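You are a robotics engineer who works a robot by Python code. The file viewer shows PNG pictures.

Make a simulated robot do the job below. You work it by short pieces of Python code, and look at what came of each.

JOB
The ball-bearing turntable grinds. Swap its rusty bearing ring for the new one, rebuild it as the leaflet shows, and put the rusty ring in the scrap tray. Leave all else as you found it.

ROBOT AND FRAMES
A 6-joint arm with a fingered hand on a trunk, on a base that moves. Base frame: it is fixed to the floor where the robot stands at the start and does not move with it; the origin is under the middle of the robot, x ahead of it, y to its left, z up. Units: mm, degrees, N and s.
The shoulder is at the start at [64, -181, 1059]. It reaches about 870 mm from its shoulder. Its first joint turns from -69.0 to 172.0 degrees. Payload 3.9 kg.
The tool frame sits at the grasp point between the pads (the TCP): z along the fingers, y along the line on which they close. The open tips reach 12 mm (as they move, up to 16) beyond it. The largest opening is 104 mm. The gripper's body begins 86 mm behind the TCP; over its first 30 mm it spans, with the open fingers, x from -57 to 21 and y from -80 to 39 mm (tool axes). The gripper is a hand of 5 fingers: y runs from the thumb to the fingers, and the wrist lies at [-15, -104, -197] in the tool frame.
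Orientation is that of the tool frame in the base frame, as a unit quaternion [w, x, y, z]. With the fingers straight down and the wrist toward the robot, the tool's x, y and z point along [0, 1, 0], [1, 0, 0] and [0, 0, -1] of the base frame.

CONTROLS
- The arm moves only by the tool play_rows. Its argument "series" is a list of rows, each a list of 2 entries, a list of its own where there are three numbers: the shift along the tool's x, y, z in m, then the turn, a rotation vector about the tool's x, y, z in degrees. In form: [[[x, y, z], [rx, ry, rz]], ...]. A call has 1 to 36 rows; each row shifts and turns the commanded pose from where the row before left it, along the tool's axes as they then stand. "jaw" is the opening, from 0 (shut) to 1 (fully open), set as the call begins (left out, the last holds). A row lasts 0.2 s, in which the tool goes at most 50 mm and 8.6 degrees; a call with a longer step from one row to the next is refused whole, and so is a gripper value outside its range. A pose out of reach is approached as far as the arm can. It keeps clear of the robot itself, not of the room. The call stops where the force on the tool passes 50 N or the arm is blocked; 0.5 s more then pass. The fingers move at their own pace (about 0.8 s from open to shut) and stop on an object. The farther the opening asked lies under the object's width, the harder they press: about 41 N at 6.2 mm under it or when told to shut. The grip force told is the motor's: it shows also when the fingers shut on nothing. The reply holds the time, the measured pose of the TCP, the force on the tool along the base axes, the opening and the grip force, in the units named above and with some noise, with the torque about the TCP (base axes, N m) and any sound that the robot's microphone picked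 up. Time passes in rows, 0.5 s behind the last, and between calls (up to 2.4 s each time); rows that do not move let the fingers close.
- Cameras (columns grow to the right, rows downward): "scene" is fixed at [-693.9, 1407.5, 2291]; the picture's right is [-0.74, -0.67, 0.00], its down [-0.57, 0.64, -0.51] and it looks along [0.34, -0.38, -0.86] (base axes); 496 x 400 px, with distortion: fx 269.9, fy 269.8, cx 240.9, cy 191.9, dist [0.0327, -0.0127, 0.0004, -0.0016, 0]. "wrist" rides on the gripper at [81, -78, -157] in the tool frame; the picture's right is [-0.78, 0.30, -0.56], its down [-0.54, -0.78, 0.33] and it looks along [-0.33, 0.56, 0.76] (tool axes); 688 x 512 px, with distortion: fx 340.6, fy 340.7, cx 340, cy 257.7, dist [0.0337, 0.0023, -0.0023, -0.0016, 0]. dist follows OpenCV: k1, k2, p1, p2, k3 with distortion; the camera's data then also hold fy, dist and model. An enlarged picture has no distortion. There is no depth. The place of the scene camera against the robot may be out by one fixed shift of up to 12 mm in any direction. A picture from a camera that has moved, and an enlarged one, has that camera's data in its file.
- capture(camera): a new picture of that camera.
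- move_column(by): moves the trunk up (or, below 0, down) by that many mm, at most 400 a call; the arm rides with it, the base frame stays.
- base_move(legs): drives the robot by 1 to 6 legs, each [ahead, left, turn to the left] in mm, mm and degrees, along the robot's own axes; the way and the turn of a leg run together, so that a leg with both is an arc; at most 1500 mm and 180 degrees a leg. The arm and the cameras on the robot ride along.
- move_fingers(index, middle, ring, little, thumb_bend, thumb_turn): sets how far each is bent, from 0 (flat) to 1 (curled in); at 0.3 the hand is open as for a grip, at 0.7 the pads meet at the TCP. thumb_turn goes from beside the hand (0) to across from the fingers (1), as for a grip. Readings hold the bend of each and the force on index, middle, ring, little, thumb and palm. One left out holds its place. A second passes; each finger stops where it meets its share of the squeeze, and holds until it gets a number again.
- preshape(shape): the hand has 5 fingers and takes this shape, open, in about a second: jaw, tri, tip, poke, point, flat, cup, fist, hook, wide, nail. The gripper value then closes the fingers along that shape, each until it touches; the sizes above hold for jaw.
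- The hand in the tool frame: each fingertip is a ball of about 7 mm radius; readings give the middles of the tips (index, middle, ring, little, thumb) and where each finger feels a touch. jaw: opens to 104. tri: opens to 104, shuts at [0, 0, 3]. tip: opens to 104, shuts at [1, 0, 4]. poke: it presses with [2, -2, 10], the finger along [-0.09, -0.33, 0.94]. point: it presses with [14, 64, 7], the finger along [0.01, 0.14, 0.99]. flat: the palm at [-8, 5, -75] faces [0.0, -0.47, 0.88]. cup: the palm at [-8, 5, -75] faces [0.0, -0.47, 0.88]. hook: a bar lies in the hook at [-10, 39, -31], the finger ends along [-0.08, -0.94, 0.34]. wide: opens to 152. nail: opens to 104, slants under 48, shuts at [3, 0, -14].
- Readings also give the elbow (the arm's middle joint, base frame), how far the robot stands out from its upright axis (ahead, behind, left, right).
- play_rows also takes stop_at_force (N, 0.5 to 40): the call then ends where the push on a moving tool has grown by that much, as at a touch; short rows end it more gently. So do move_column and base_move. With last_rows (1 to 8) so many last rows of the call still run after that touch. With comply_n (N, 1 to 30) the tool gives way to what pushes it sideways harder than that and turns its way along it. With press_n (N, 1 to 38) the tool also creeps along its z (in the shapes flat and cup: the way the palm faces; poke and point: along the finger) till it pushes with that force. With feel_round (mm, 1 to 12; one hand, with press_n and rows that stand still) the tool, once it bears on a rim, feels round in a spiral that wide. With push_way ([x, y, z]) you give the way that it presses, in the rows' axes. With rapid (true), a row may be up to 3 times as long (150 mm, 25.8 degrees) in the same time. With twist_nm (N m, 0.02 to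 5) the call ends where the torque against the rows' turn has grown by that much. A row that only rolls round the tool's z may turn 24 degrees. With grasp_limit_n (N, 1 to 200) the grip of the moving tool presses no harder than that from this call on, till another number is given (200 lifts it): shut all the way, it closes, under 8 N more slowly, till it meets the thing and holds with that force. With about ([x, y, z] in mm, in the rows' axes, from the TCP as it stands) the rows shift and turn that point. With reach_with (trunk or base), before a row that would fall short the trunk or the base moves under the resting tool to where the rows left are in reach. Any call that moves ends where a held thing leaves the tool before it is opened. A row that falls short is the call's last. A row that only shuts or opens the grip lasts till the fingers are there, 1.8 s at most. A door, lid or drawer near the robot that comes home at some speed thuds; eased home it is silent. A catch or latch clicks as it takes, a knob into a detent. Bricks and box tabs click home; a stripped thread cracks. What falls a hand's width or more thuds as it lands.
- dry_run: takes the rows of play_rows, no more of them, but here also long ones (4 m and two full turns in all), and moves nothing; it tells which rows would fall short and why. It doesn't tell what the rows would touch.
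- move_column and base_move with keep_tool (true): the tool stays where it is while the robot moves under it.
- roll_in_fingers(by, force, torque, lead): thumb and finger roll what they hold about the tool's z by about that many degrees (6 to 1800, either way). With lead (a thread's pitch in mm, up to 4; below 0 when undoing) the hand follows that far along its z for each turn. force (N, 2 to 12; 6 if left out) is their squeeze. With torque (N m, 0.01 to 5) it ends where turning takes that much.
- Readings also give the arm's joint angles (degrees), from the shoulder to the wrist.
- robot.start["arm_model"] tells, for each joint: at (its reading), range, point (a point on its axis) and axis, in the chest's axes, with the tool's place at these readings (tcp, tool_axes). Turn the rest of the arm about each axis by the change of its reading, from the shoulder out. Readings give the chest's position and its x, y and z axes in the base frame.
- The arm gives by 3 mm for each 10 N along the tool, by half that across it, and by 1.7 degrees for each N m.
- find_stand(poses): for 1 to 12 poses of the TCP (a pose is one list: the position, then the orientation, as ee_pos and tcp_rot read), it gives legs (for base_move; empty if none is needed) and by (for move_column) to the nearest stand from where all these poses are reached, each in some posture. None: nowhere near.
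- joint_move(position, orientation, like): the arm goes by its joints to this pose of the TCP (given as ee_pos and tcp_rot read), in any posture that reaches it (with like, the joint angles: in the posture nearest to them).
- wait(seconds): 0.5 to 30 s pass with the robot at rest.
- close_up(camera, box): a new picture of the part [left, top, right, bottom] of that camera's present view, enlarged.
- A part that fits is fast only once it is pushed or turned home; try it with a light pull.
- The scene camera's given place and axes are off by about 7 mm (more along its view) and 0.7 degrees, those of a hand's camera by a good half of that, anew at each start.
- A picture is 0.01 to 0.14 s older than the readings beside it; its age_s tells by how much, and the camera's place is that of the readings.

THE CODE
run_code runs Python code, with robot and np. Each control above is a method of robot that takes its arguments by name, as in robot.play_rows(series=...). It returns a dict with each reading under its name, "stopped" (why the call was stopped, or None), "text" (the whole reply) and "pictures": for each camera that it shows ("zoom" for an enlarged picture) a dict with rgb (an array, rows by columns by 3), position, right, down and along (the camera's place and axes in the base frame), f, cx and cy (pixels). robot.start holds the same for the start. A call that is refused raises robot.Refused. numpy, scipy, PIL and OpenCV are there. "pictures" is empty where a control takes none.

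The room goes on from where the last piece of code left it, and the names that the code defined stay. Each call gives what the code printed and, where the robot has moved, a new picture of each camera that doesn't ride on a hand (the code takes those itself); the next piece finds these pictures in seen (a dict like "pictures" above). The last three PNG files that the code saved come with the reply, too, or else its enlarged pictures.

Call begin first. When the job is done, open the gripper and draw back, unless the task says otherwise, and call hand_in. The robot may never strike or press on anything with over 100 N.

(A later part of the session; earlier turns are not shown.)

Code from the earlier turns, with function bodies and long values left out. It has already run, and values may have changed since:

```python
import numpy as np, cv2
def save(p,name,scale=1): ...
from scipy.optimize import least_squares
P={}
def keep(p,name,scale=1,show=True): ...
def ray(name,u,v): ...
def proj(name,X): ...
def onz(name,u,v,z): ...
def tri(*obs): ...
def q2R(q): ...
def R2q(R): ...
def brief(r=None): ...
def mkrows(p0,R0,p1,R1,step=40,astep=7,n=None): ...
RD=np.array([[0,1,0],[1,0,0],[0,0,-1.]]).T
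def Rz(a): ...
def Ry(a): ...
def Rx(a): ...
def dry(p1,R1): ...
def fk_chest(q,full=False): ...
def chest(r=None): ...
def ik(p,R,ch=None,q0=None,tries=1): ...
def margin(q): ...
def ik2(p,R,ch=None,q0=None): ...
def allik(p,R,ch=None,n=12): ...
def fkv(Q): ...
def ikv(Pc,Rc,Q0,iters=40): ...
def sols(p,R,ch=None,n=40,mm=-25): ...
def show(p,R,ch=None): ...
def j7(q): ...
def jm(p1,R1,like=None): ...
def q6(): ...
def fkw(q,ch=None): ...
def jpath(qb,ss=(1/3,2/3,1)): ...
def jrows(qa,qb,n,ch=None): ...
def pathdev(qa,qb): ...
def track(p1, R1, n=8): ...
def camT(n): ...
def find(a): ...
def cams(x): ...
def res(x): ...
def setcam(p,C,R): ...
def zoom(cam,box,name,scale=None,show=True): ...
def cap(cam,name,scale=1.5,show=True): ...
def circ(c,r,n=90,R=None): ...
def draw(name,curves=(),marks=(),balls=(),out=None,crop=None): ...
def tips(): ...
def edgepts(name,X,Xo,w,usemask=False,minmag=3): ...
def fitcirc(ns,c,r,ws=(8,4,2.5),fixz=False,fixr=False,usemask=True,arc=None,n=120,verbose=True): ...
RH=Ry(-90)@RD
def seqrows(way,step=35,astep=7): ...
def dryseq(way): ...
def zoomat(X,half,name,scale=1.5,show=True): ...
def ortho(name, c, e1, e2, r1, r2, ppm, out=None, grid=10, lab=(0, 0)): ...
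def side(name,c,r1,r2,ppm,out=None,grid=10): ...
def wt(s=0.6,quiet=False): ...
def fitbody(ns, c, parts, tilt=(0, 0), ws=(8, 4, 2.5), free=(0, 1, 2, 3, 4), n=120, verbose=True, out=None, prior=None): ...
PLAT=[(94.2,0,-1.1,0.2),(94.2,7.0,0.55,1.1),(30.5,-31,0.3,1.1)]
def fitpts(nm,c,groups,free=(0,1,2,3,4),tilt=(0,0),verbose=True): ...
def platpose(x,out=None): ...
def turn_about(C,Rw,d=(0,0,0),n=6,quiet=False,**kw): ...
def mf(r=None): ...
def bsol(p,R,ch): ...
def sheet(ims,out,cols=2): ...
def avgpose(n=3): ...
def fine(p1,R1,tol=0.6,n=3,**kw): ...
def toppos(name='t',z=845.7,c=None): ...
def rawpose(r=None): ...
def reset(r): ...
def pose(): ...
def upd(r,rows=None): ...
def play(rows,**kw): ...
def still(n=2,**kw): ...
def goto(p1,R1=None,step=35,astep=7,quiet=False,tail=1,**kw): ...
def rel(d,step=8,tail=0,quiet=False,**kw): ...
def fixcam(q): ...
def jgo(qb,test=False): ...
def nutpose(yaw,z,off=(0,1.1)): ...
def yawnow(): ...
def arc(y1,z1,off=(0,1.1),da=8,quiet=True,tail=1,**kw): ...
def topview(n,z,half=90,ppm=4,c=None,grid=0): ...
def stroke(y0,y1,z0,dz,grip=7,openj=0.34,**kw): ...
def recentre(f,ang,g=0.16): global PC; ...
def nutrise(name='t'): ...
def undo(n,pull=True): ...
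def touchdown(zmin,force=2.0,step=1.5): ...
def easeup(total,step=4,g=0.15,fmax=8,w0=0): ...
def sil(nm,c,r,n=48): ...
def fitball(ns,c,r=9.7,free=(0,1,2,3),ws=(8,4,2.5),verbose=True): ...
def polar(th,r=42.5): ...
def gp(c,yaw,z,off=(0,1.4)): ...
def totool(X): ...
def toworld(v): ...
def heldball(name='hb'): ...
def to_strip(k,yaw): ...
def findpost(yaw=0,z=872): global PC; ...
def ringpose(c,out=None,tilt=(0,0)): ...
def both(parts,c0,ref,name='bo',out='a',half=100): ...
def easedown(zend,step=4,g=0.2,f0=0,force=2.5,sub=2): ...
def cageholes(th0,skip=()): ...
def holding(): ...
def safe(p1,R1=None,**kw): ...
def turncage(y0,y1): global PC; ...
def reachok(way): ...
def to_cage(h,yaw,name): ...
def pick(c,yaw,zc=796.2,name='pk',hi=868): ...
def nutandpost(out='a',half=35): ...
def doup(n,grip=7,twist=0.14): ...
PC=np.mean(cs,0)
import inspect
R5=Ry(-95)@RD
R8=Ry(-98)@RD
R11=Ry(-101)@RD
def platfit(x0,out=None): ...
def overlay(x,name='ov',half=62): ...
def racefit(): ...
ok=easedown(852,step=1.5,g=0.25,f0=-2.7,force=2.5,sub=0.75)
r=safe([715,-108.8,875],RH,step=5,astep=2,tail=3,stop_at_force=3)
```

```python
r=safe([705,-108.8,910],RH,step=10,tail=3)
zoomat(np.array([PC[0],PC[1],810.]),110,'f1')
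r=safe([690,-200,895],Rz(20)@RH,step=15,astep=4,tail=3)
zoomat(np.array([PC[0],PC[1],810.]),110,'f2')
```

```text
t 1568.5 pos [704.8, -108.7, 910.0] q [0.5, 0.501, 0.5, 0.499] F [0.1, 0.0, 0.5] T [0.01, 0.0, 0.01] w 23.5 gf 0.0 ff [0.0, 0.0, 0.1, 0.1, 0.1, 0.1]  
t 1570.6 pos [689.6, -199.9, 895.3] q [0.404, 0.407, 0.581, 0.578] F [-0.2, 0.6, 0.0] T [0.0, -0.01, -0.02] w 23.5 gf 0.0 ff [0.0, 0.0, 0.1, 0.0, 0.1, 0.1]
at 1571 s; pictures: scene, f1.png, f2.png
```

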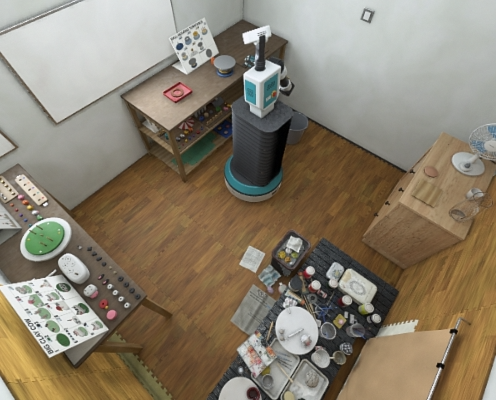

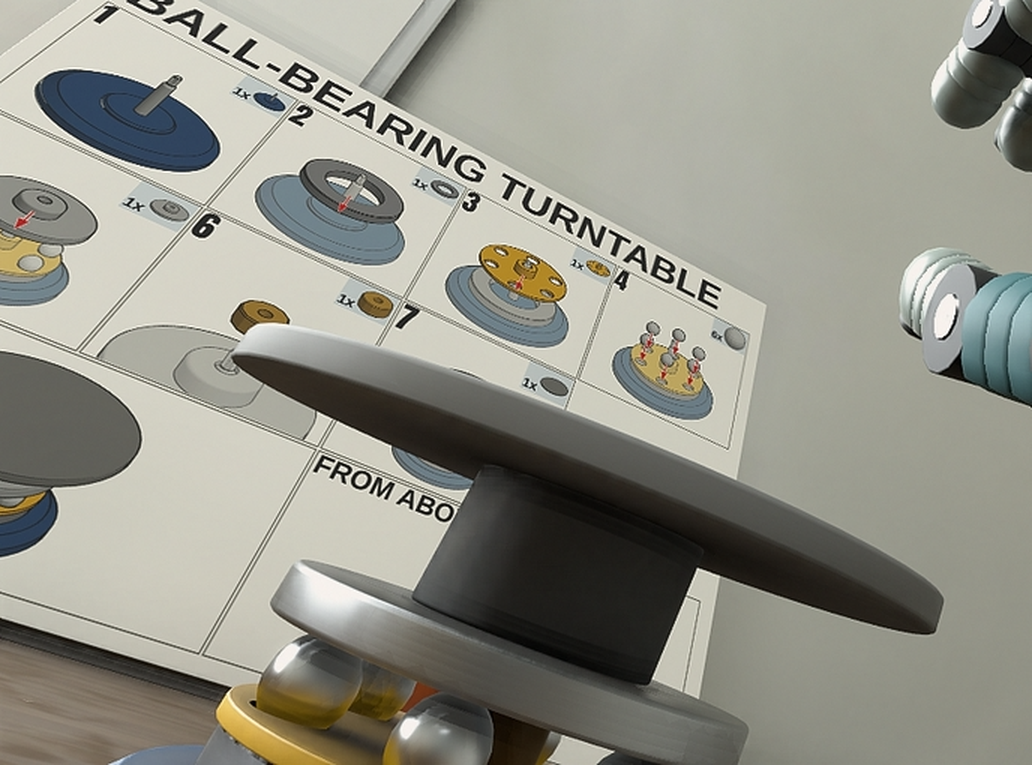

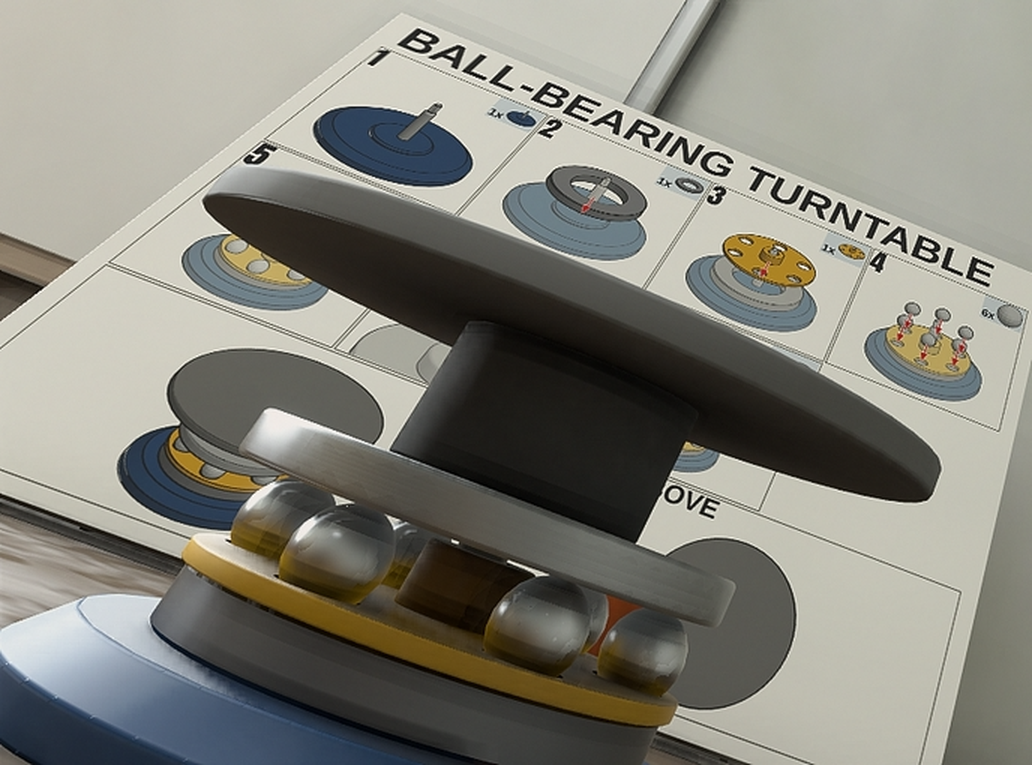

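```python
safe([715,-108,875],RH,step=15,astep=4)
safe([720,-108,853.5],R5,step=8,astep=3,tail=2)
zoomat(np.array([PC[0],PC[1],800.]),85,'s0')
r=safe([780,-108,853.5],R5,step=5,tail=2,stop_at_force=2.5)
print(tips())
C=np.array([PC[0],PC[1],853.5])
p,R=pose()
way=[(C+Rz(a)@(p-C),Rz(a)@R) for a in (5,10,15,20)]
reachok(way)
```

```text
t 1572.6 pos [715.2, -109.1, 874.7] q [0.499, 0.499, 0.501, 0.501] F [0.2, 0.8, -0.1] T [-0.04, -0.01, -0.03] w 23.5 gf 0.0 ff [0.0, 0.1, 0.1, 0.0, 0.0, 0.0]  
t 1573.7 pos [721.0, -106.9, 853.8] q [0.524, 0.479, 0.477, 0.519] F [0.6, 0.1, 0.5] T [0.0, -0.01, 0.01] w 23.5 gf 0.1 ff [0.0, 0.0, 0.0, 0.1, 0.0, 0.0]  
t 1576.9 pos [780.2, -108.0, 852.4] q [0.52, 0.476, 0.479, 0.523] F [-0.1, -0.5, -0.2] T [-0.01, -0.01, 0.02] w 23.5 gf 0.0 ff [0.0, 0.0, 0.1, 0.0, 0.1, 0.0]  
[[ 782.52  -99.19  871.94]
 [ 783.05 -115.49  870.88]
 [ 725.66 -133.64  842.55]
 [ 719.28 -144.55  837.67]
 [ 786.17 -107.19  834.01]]
at 1577 s; pictures: scene, s0.png
```

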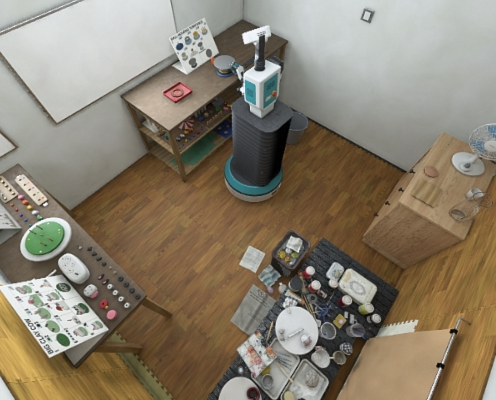

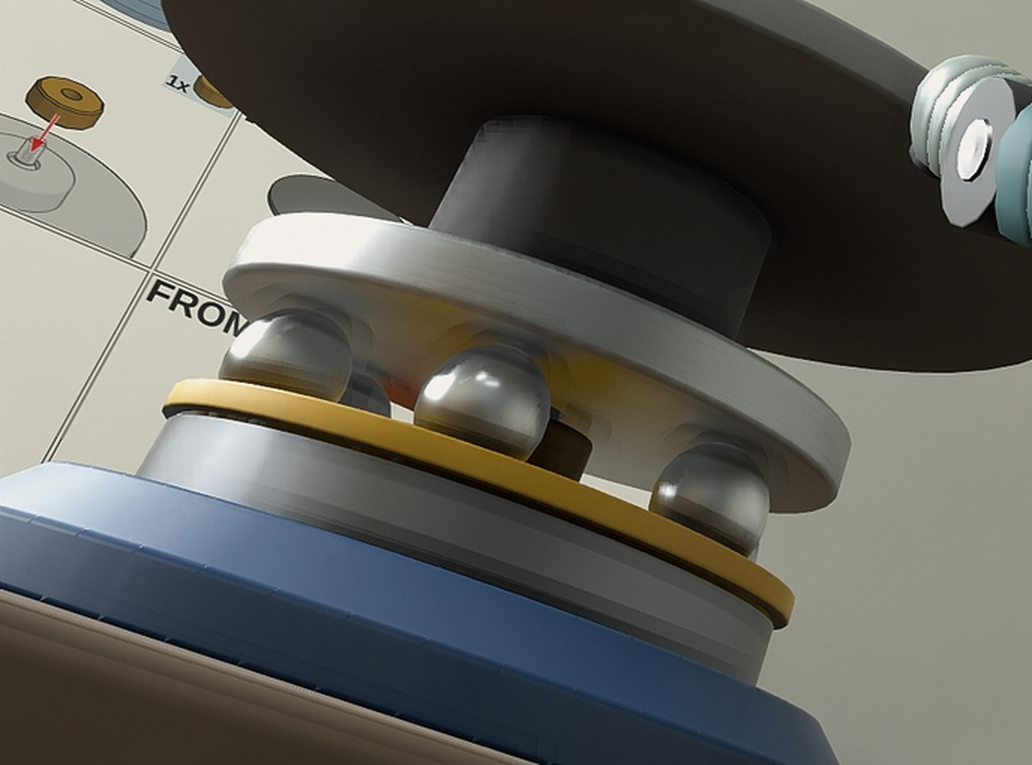

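```python
r=still(6,jaw=0,grasp_limit_n=3);brief();print(tips(),mf())
zoomat(np.array([PC[0],PC[1],800.]),85,'s0')
p,R=pose();C=np.array([PC[0],PC[1],p[2]])
for a in (4,8,12,16,20):
    r=goto(C+Rz(a)@(p-C),Rz(a)@R,step=2.5,astep=1.5,tail=2,stop_at_force=3)
    if r['stopped']: break
zoomat(np.array([PC[0],PC[1],800.]),85,'s1')
```

```text
t 1578.8 pos [780.4, -108.2, 852.6] q [0.521, 0.477, 0.479, 0.522] F [0.4, -0.1, 1.0] T [0.01, -0.04, 0.01] w 5.2 gf 2.5 ff [1.2, 1.7, 0.0, 0.1, 2.3, 0.0]  
[[ 783.25 -100.19  862.46]
 [ 783.34 -116.59  861.97]
 [ 720.33 -133.85  842.58]
 [ 715.3  -144.06  839.63]
 [ 784.73 -107.59  842.41]] [-0.01  0.18  0.3 ]
t 1580.6 pos [779.9, -112.5, 854.3] q [0.502, 0.462, 0.493, 0.539] F [1.2, 0.2, -0.3] T [0.0, 0.0, 0.03] w 5.7 gf 3.1 ff [1.3, 1.3, 0.0, 0.0, 2.2, 0.0]  
t 1581.8 pos [780.3, -118.2, 855.2] q [0.484, 0.443, 0.51, 0.556] F [-1.1, 0.9, 0.1] T [-0.04, 0.01, -0.01] w 5.8 gf 3.2 ff [1.1, 1.2, 0.0, 0.1, 2.3, 0.0]  
t 1583.1 pos [782.9, -122.8, 853.8] q [0.464, 0.425, 0.525, 0.573] F [-0.5, 0.1, -0.2] T [0.01, -0.04, -0.01] w 5.8 gf 2.7 ff [1.2, 1.2, 0.0, 0.0, 2.3, 0.0]  
t 1584.4 pos [783.3, -129.3, 852.6] q [0.443, 0.406, 0.539, 0.59] F [0.4, 0.3, 2.0] T [-0.03, 0.03, 0.0] w 5.9 gf 3.3 ff [1.6, 1.8, 0.0, 0.0, 1.7, 0.0]  
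t 1585.6 pos [783.7, -134.5, 853.9] q [0.421, 0.386, 0.553, 0.607] F [0.1, 0.5, 1.1] T [0.0, -0.02, -0.01] w 5.9 gf 3.0 ff [1.4, 1.7, 0.1, 0.0, 1.9, 0.0]
at 1586 s; pictures: scene, s0.png, s1.png
```

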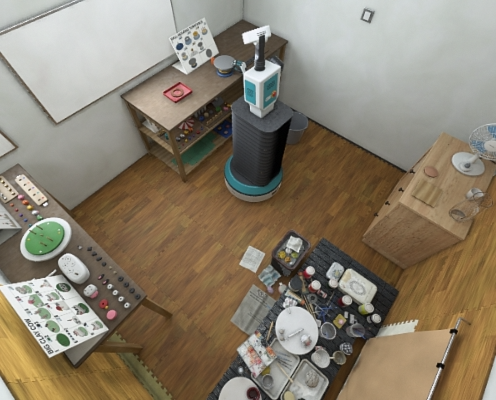

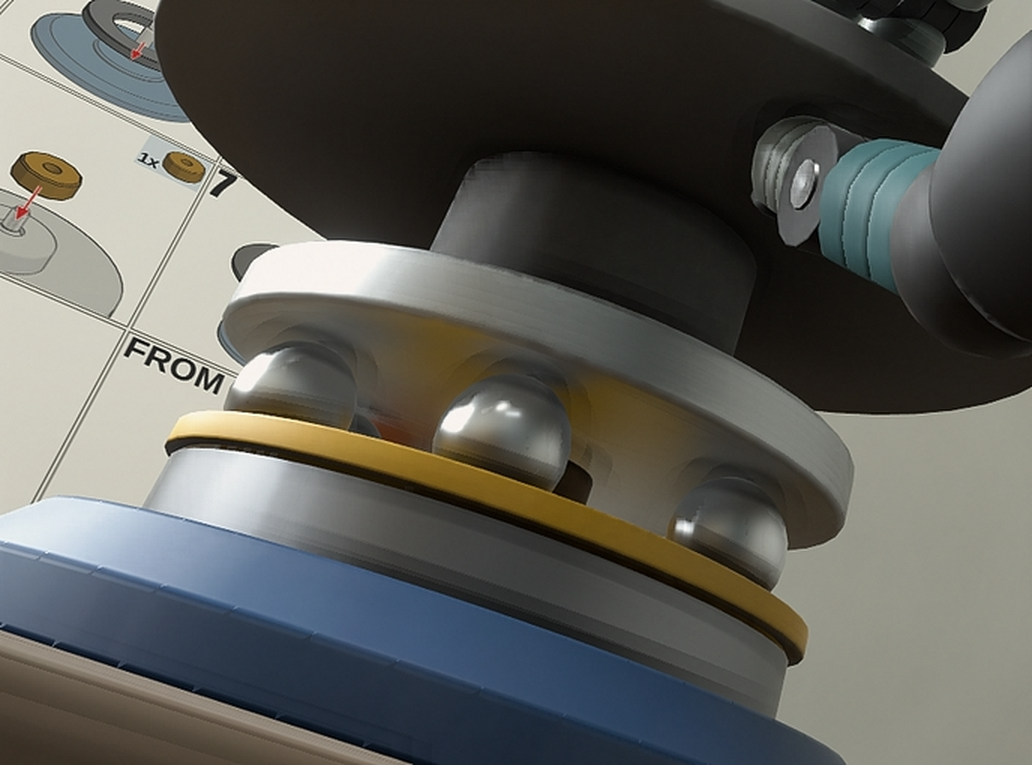

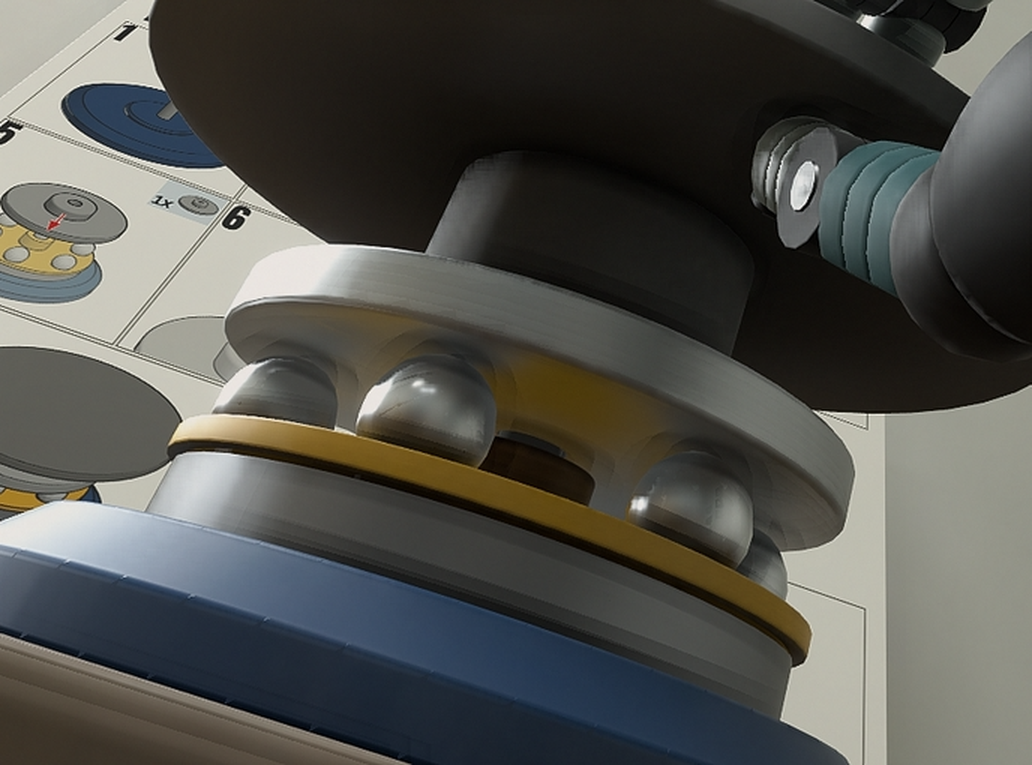

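```python
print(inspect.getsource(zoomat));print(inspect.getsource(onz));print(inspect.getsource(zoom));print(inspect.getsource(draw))
print({k:(v if np.size(v)<4 else np.shape(v)) for k,v in P['s0'].items()})
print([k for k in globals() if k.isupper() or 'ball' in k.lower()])
```

```text
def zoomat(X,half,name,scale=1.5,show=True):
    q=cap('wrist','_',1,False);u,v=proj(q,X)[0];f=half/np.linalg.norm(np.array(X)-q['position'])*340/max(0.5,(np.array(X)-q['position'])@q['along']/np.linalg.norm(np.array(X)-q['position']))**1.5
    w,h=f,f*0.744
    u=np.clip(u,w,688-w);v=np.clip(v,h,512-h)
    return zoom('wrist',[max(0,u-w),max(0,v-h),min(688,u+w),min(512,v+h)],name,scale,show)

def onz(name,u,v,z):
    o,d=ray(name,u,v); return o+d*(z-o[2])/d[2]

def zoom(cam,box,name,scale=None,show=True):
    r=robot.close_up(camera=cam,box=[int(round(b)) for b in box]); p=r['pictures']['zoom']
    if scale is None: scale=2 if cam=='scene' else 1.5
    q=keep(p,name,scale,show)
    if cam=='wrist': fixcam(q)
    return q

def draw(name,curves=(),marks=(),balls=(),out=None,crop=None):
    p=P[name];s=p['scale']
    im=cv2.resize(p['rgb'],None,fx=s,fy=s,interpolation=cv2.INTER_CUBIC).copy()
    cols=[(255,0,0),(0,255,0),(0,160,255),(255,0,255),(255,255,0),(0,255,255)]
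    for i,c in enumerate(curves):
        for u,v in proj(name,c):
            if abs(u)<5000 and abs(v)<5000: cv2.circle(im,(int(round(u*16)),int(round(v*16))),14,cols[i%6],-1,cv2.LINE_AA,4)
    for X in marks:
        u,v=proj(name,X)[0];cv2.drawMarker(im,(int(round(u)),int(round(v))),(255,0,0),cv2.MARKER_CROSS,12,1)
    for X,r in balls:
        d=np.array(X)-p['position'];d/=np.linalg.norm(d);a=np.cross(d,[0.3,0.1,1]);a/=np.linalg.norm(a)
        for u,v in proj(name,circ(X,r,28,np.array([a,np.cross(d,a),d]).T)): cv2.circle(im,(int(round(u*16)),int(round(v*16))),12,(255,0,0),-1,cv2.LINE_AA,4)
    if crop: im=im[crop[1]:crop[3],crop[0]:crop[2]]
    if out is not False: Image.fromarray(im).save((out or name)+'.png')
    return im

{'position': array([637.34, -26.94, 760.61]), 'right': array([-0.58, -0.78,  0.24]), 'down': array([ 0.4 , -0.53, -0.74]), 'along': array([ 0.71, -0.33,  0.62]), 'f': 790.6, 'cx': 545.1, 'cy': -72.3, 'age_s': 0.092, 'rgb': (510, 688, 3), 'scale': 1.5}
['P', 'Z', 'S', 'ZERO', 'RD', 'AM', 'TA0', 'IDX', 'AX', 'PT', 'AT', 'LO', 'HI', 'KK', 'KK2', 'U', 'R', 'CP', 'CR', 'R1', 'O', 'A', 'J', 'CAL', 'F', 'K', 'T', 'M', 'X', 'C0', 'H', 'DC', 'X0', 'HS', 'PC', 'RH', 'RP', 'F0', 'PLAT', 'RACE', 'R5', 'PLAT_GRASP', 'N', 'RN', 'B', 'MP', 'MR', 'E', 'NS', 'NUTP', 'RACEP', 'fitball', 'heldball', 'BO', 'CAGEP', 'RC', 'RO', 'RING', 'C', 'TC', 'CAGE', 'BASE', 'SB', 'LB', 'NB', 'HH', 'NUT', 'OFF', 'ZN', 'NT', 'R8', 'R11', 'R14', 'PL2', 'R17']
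at 1586 s; pictures: none, as the robot has not moved
```

```python
obs={'s0':[(291,405),(502,441),(728,538)],'s1':[(275,415),(426,420),(690,513)]}
for nm in obs:
    def f(y):
        a,rb,z=y
        X=np.array([[PC[0]+rb*np.cos(np.radians(a+60*k)),PC[1]+rb*np.sin(np.radians(a+60*k)),z] for k in (-1,0,1)])
        return (proj(nm,X)-np.array(obs[nm])).ravel()
    s=least_squares(f,[155,44,796]);print(nm,s.x,s.fun)
    a,rb,z=s.x
    draw(nm,balls=[([PC[0]+rb*np.cos(np.radians(a+60*k)),PC[1]+rb*np.sin(np.radians(a+60*k)),z],11) for k in range(6)],out=nm+'d')
```

```text
s0 [155.68  41.71 797.1 ] [-3.4  -6.15  2.27 -0.29 -7.    3.45]
s1 [159.54  41.63 797.32] [-3.02 -6.66  2.05 -0.84 -6.6   4.26]
at 1586 s; pictures: s0d.png, s1d.png
```

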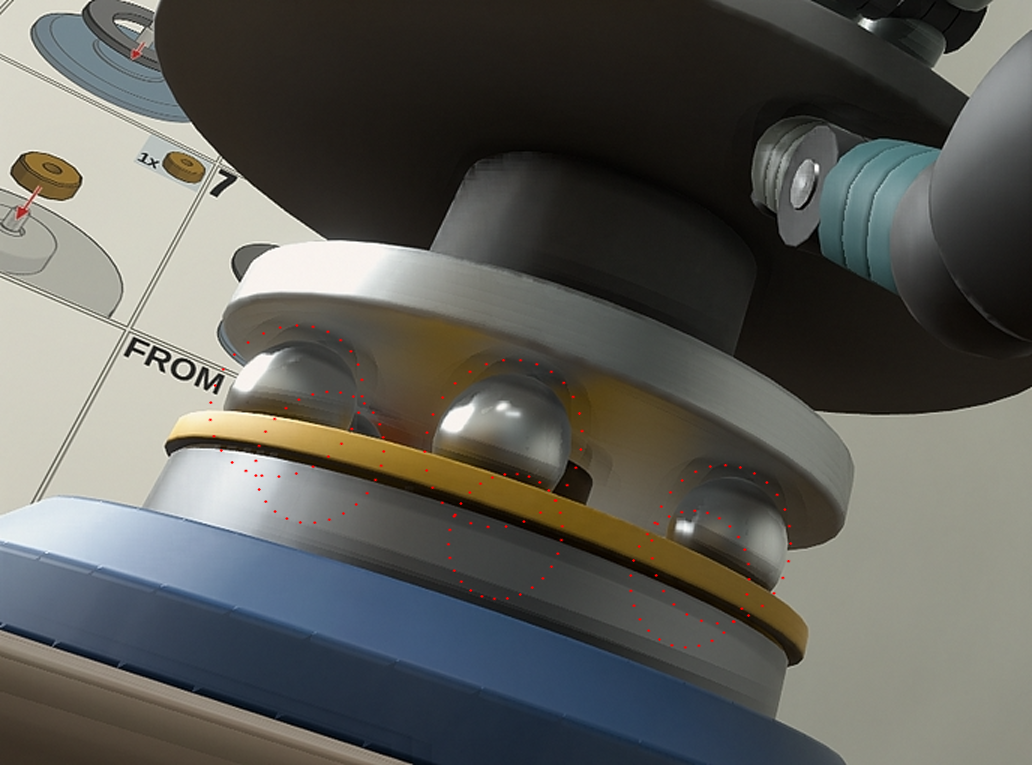

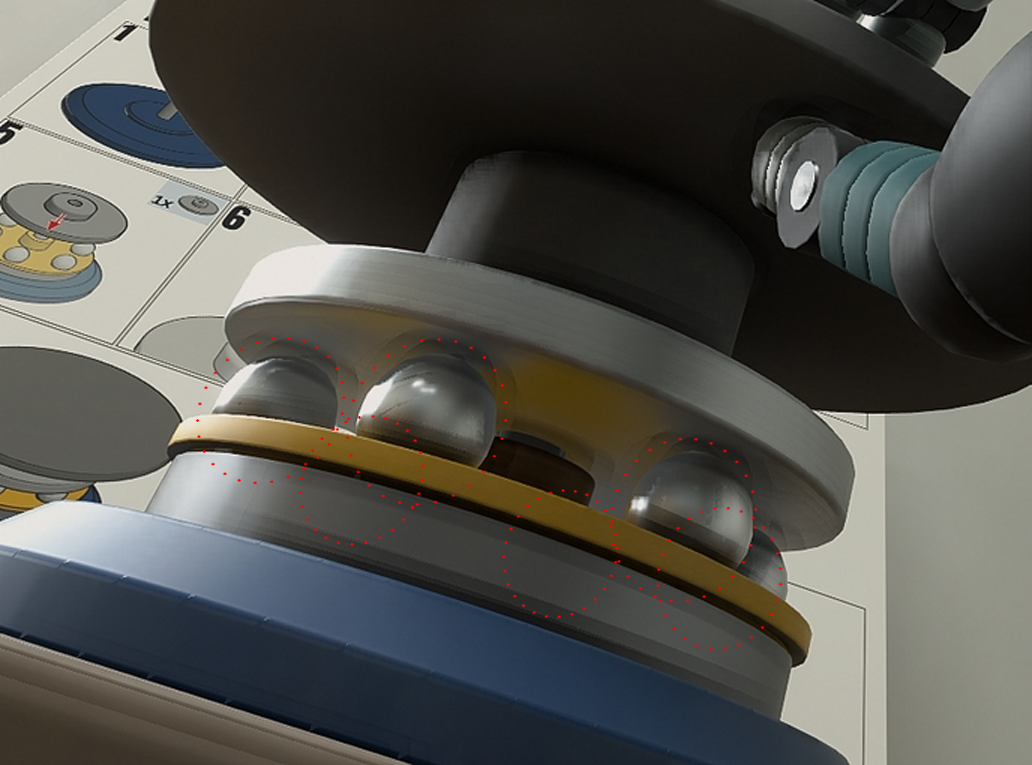

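```python
C2=C.copy();p2=p.copy();p2[2]=C2[2]=852.0
for a in (16,12,8,4,0):
    r=goto(C2+Rz(a)@(p2-C2),Rz(a)@R,step=2.5,astep=1.5,tail=2,stop_at_force=4)
    if r['stopped']: break
zoomat(np.array([PC[0],PC[1],800.]),85,'s2')
r=still(5,jaw=0.22);brief();print(tips(),mf())
```

```text
t 1586.8 pos [781.9, -129.9, 853.1] q [0.444, 0.404, 0.54, 0.59] F [0.3, 1.4, 2.3] T [-0.02, 0.04, -0.01] w 5.9 gf 2.6 ff [1.8, 1.8, 0.0, 0.0, 1.5, 0.0]  
t 1588.0 pos [781.6, -122.9, 852.6] q [0.464, 0.423, 0.526, 0.574] F [0.0, -0.9, 2.6] T [-0.01, -0.02, 0.0] w 6.2 gf 3.1 ff [2.0, 2.2, 0.0, 0.1, 1.6, 0.0]  
t 1589.3 pos [779.9, -118.8, 852.8] q [0.482, 0.443, 0.511, 0.558] F [-1.9, -0.8, 2.1] T [-0.02, 0.0, 0.01] w 6.2 gf 3.0 ff [1.9, 2.3, 0.0, 0.1, 1.4, 0.0]  
t 1590.5 pos [780.6, -112.7, 852.8] q [0.503, 0.46, 0.494, 0.54] F [-0.2, -0.6, 1.9] T [0.0, 0.0, -0.02] w 6.2 gf 3.0 ff [1.9, 2.2, 0.1, 0.0, 1.5, 0.1]  
t 1591.7 pos [780.7, -108.9, 851.6] q [0.52, 0.478, 0.478, 0.523] F [-0.2, -0.1, 2.0] T [0.0, -0.02, -0.01] w 6.2 gf 3.3 ff [1.9, 2.1, 0.0, 0.0, 1.6, 0.0]  
t 1593.5 pos [778.5, -106.2, 851.4] q [0.52, 0.478, 0.478, 0.522] F [0.2, 0.8, -0.1] T [-0.01, 0.01, -0.02] w 23.3 gf 0.1 ff [0.0, 0.1, 0.1, 0.0, 0.0, 0.0]  
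[[ 782.72  -98.43  869.73]
 [ 781.97 -115.74  870.74]
 [ 723.79 -132.85  840.85]
 [ 718.56 -143.16  837.77]
 [ 784.22 -107.99  833.21]] [-0.26 -0.19  0.65]
at 1594 s; pictures: scene, s2.png
```

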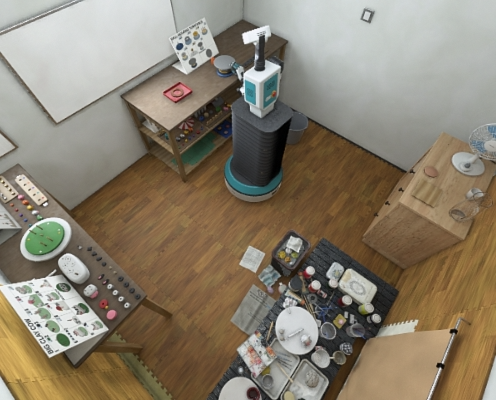

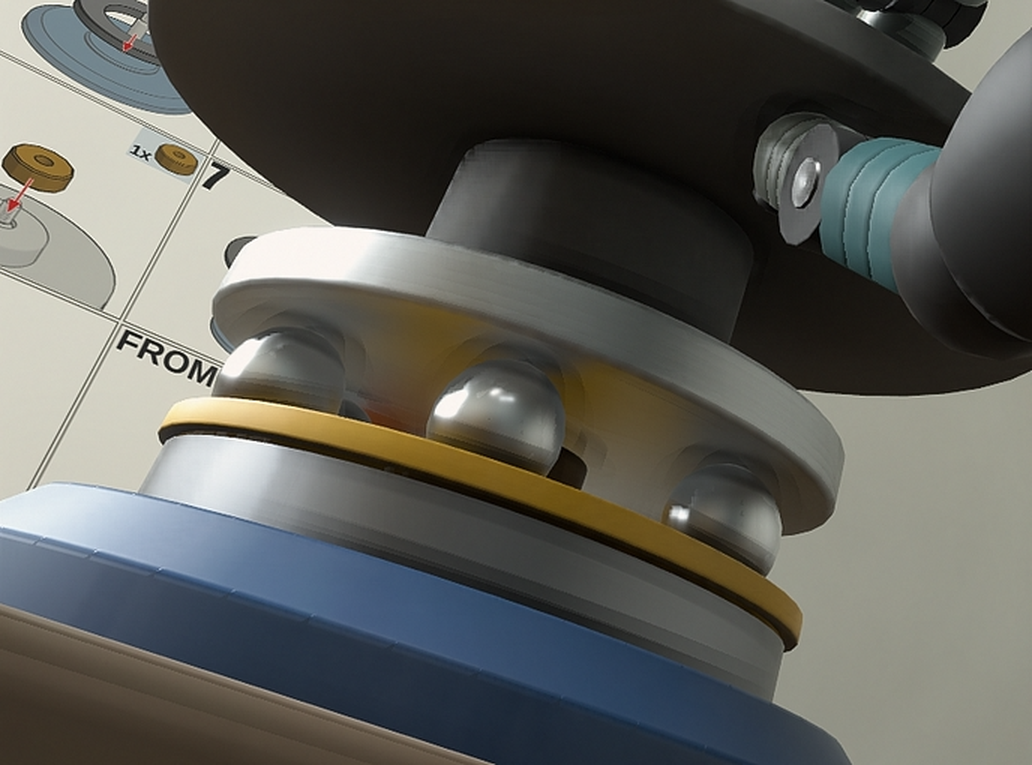

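```python
r=safe([720,-108,853],R5,step=5,tail=2,stop_at_force=3)
r=safe([715,-108.8,875],RH,step=5,astep=2,tail=3,stop_at_force=3)
zoomat(np.array([PC[0],PC[1],825.]),115,'pz',show=False)
x=fitbody(['pz'],[PC[0],PC[1],848.3],PLAT[:2],tilt=(0,0),ws=(8,4,2.5),out='pp')
x=fitbody(['pz'],[PC[0],PC[1],848.3],PLAT[:2],tilt=(0,0),ws=(6,4,2.5),free=(2,3,4))
r=safe([700,-108.8,905],RH,step=10,tail=3)
zoomat(np.array([PC[0],PC[1],810.]),110,'f1')
```

```text
t 1596.5 pos [720.3, -107.0, 853.6] q [0.52, 0.478, 0.478, 0.523] F [-0.3, -0.5, 0.5] T [0.01, 0.0, -0.01] w 23.3 gf 0.1 ff [0.1, 0.0, 0.0, 0.0, 0.0, 0.1]  
t 1598.3 pos [713.9, -107.0, 873.4] q [0.5, 0.499, 0.501, 0.5] F [0.3, -0.3, -0.5] T [0.0, 0.01, 0.01] w 23.3 gf 0.0 ff [0.1, 0.0, 0.0, 0.0, 0.0, 0.0]  
[ 859.52 -108.83  849.96    0.18    0.2 ] n 87 med 0.22
[ 855.47 -107.68  849.19    0.09   -0.1 ] n 73 med 0.49
t 1600.5 pos [699.5, -110.9, 903.9] q [0.5, 0.5, 0.501, 0.499] F [-0.9, -0.5, 0.2] T [-0.03, 0.02, -0.01] w 23.3 gf 0.1 ff [0.0, 0.0, 0.0, 0.0, 0.0, 0.1]
at 1601 s; pictures: scene, pp.png, f1.png
```

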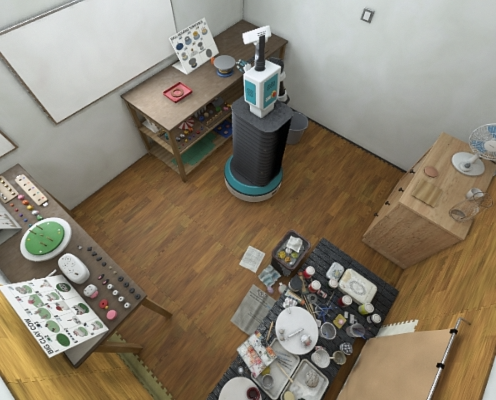

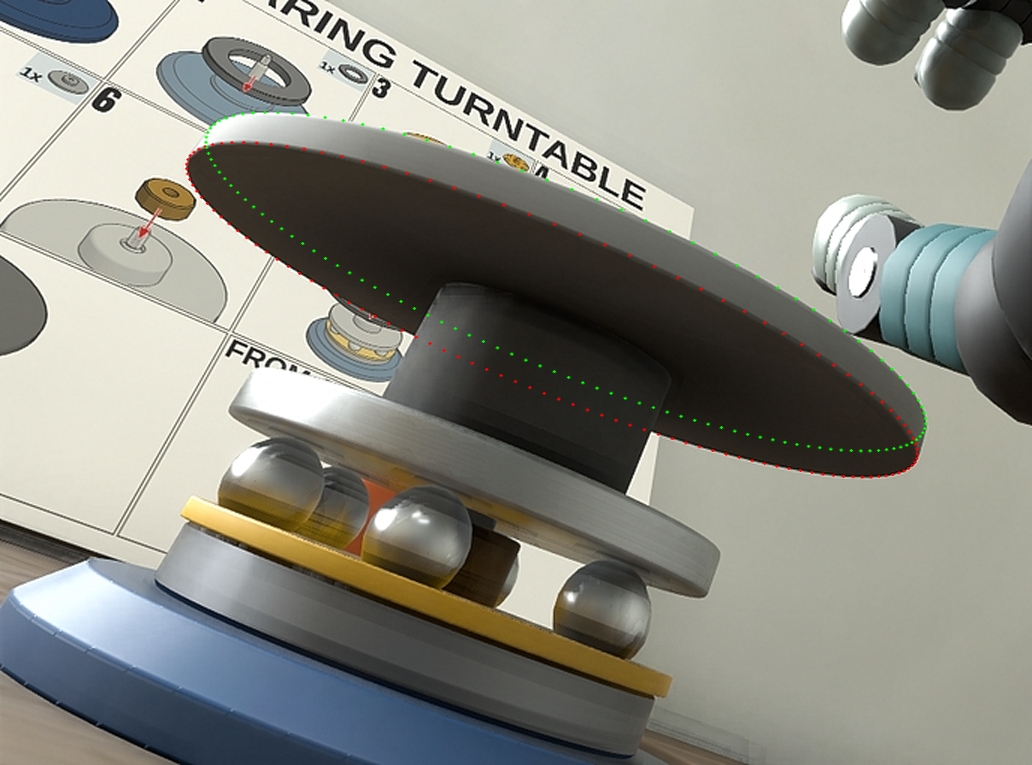

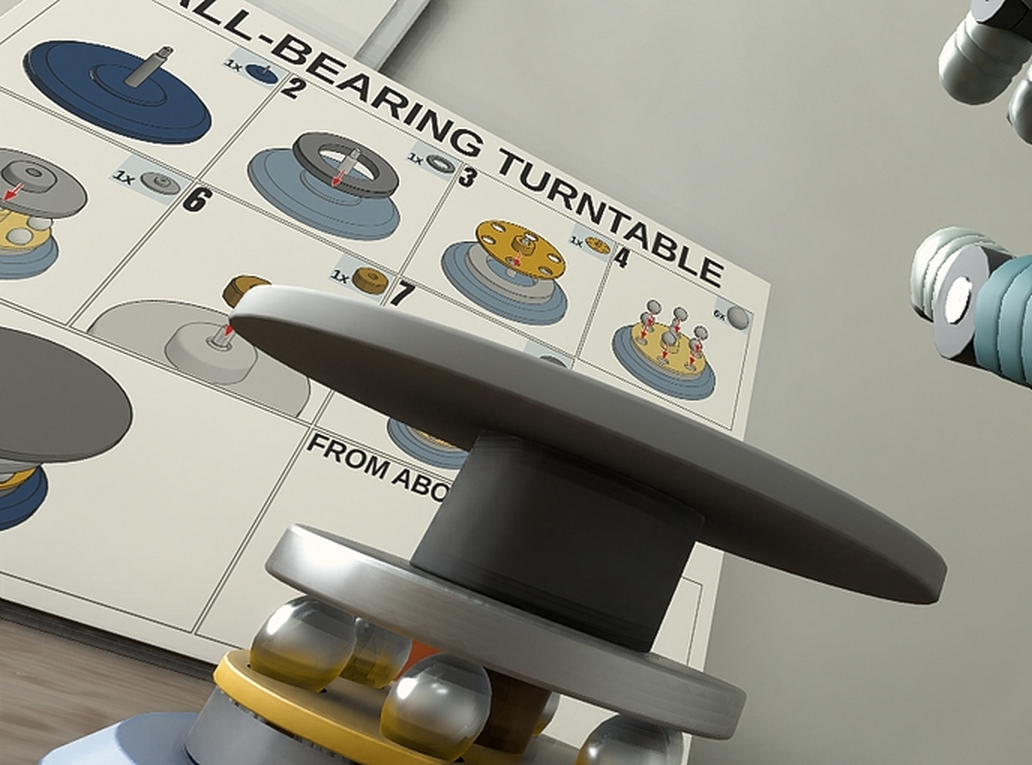

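```python
safe([720,-90,985],RH,step=20)
r=robot.base_move(legs=[[-110,200,0]]);upd(r);brief();print(r['robot x, y, heading'])
jgo([17,0,90,0,25,0]);jgo([17,0,90,0,25,0])
jgo([24,0,112,0,-45,0])
p,R=pose()
safe([760,150,1040],Ry(-15)@RD)
still(4,jaw=1.0,grasp_limit_n=200)
cap('wrist','w')
```

```text
t 1601.9 pos [721.1, -88.9, 983.6] q [0.5, 0.499, 0.502, 0.499] F [1.2, 0.8, 0.2] T [0.03, 0.02, 0.01] w 23.3 gf 0.0 ff [0.1, 0.0, 0.0, 0.0, 0.0, 0.1]  
t 1604.2 pos [610.2, 108.8, 985.6] q [0.501, 0.499, 0.501, 0.499] F [0.3, -1.0, 0.9] T [-0.01, -0.01, -0.01] w 23.3 gf 0.1 ff [0.1, 0.0, 0.0, 0.0, 0.1, 0.0]  
[102.7, 400.7, -0.1]
to [729.61 170.58 984.27] 6 every row is in reach
t 1605.9 pos [732.0, 168.5, 981.2] q [0.497, 0.502, 0.5, 0.501] F [0.0, 0.0, 0.4] T [0.0, -0.01, 0.01] w 23.3 gf 0.0 ff [0.0, 0.0, 0.1, 0.1, 0.0, 0.1]  
[17.   0.  90.2  0.3 24.9 -0.2] [229.9, 216.1, 847.2]
to [731.92 170.5  984.51] 2 every row is in reach
t 1607.1 pos [732.2, 166.4, 980.9] q [0.498, 0.502, 0.5, 0.5] F [0.4, 0.5, -0.1] T [-0.01, 0.01, -0.01] w 23.3 gf 0.0 ff [0.1, 0.0, 0.0, 0.1, 0.0, 0.0]  
[17.   0.  89.9  0.3 25.1 -0.2] [229.9, 216.1, 847.2]
to [735.85 170.6  986.13] 11 would fall short: row 8, 9, 10, 11 (row 8: the arm can't take that pose from this posture; short by 2.0 mm and 3.0 degrees; another posture of the arm reaches the last pose; with reach_with the robot looks for a place from which the rows are in reach)
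Traceback (most recent call last):
  File "code153", line 4, in <module>
    jgo([24,0,112,0,-45,0])
    ~~~^^^^^^^^^^^^^^^^^^^^
  File "code59", line 50, in jgo
    if not t.startswith('every'): raise RuntimeError(t)
                                  ^^^^^^^^^^^^^^^^^^^^^
RuntimeError: would fall short: row 8, 9, 10, 11 (row 8: the arm can't take that pose from this posture; short by 2.0 mm and 3.0 degrees; another posture of the arm reaches the last pose; with reach_with the robot looks for a place from which the rows are in reach)
at 1607 s; pictures: scene
```

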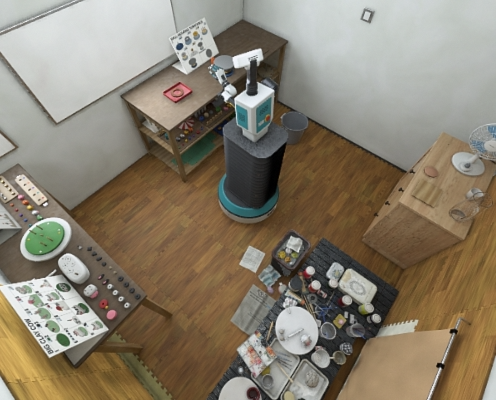

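```python
zoom('scene',[140,15,270,120],'sz')
jgo([19,0,96,0,12,0])
jgo([19,0,96,0,12,0])
jgo([24,0,112,0,-45,0],test=True)
```

```text
to [ 743.91  170.62 1012.18] 2 every row is in reach
t 1607.9 pos [743.7, 169.2, 1010.4] q [0.476, 0.522, 0.524, 0.476] F [-0.5, 0.7, 0.5] T [-0.01, -0.03, 0.01] w 23.2 gf 0.1 ff [0.0, 0.0, 0.0, 0.0, 0.1, 0.2]  
[18.8 -0.2 96.2 -0.7 11.9  0.3] [244.5, 217.9, 854.6]
to [ 744.01  170.71 1012.3 ] 2 every row is in reach
t 1608.6 pos [744.5, 168.0, 1010.0] q [0.477, 0.522, 0.523, 0.476] F [0.7, -0.2, -0.7] T [-0.01, 0.02, 0.03] w 23.2 gf 0.1 ff [0.0, 0.0, 0.1, 0.0, 0.1, 0.0]  
[19.   0.  96.  -0.4 12.   0.1] [243.8, 215.9, 850.6]
to [735.94 170.6  986.07] 10 every row is in reach
at 1609 s; pictures: scene, sz.png
```

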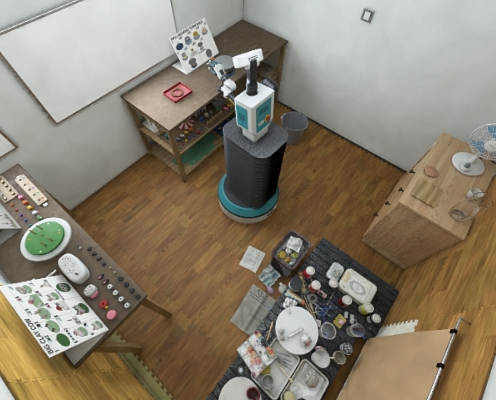

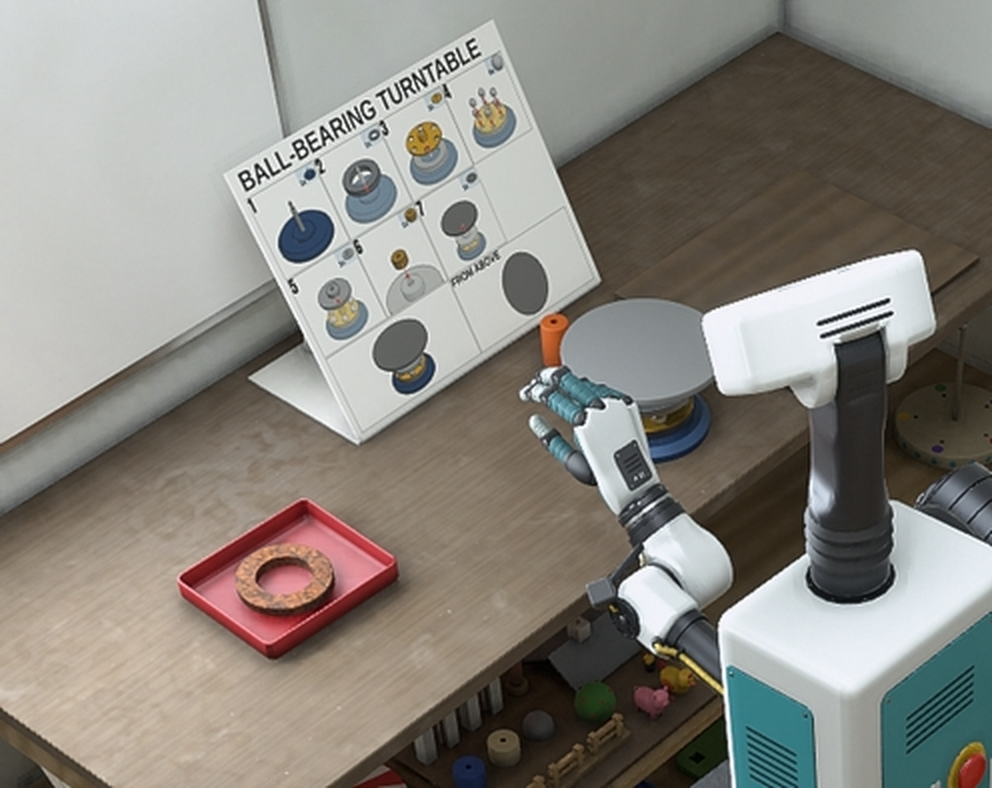

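```python
jgo([24,0,112,0,-45,0])
still(4,jaw=1.0,grasp_limit_n=200)
try:
    safe([720,120,1010],Ry(-10)@RD)
except Exception as e: print(e)
cap('wrist','w')
r=robot.base_move(legs=[[-120,0,0]]);upd(r);brief();print(r['robot x, y, heading'])
zoom('scene',[140,15,270,120],'sz')
```

```text
to [735.94 170.6  986.07] 10 every row is in reach
t 1611.0 pos [736.2, 167.4, 982.7] q [0.289, 0.644, 0.644, 0.295] F [0.2, -0.1, 0.7] T [-0.01, -0.01, 0.0] w 23.2 gf 0.1 ff [0.1, 0.1, 0.0, 0.0, 0.0, 0.0]  
[ 24.    0.2 111.9   0.3 -44.8   0.2] [269.6, 214.8, 861.9]
t 1618.9 pos [720.6, 119.5, 1010.1] q [0.063, 0.704, 0.705, 0.059] F [0.0, 0.0, -0.2] T [0.01, -0.01, 0.01] w 96.5 gf 0.0 ff [0.0, 0.0, 0.1, 0.0, 0.0, 0.1]  
t 1621.9 pos [603.4, 121.2, 1009.3] q [0.063, 0.703, 0.706, 0.059] F [-0.3, -0.2, 0.4] T [-0.01, 0.0, 0.03] w 96.5 gf 0.2 ff [0.0, 0.1, 0.0, 0.0, 0.0, 0.1]  
[-19.9, 395.2, -0.2]
at 1622 s; pictures: scene, w.png, sz.png
```

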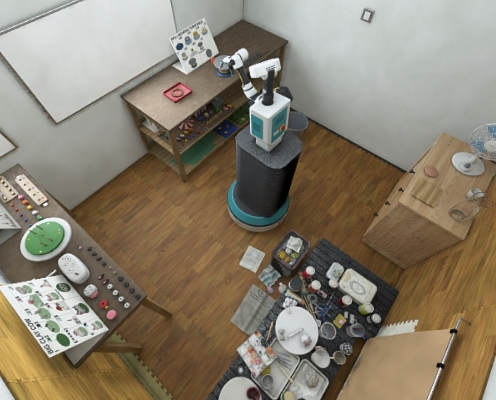

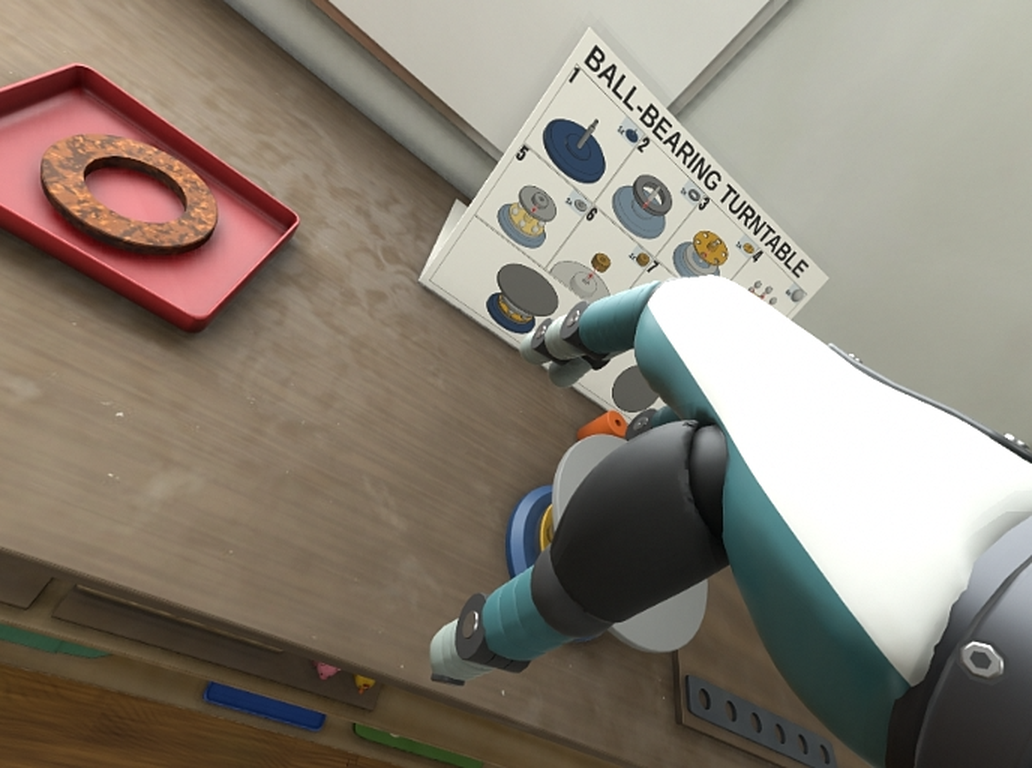

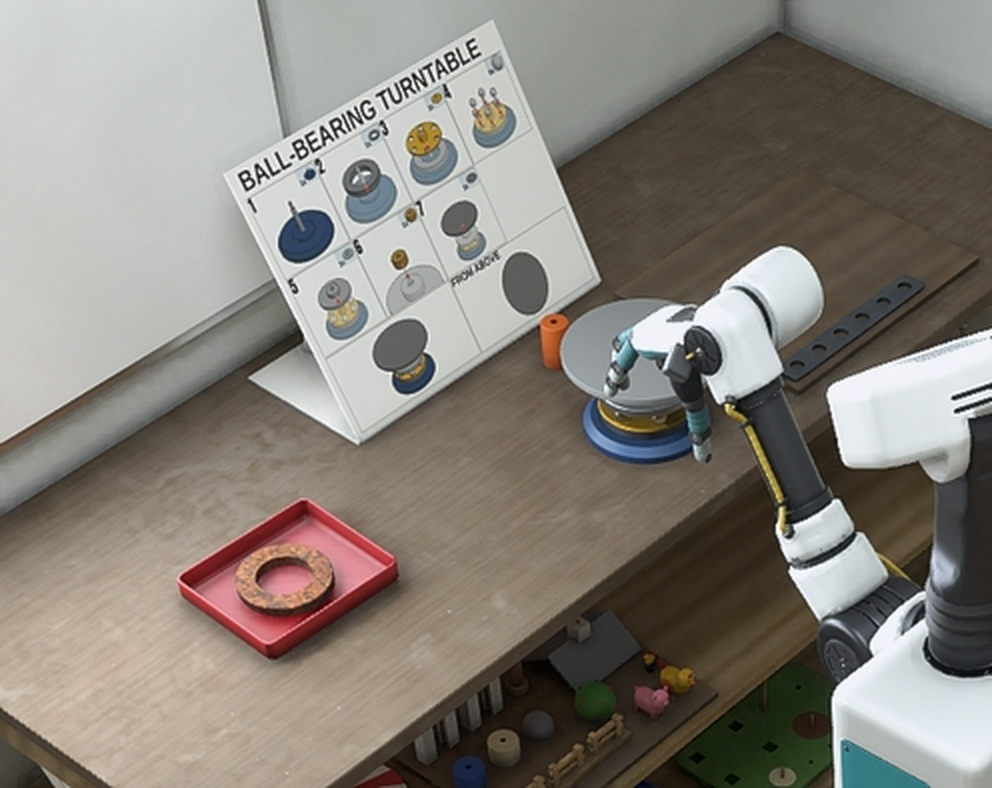

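Request:
hand_in()

```text
Handed in.
```

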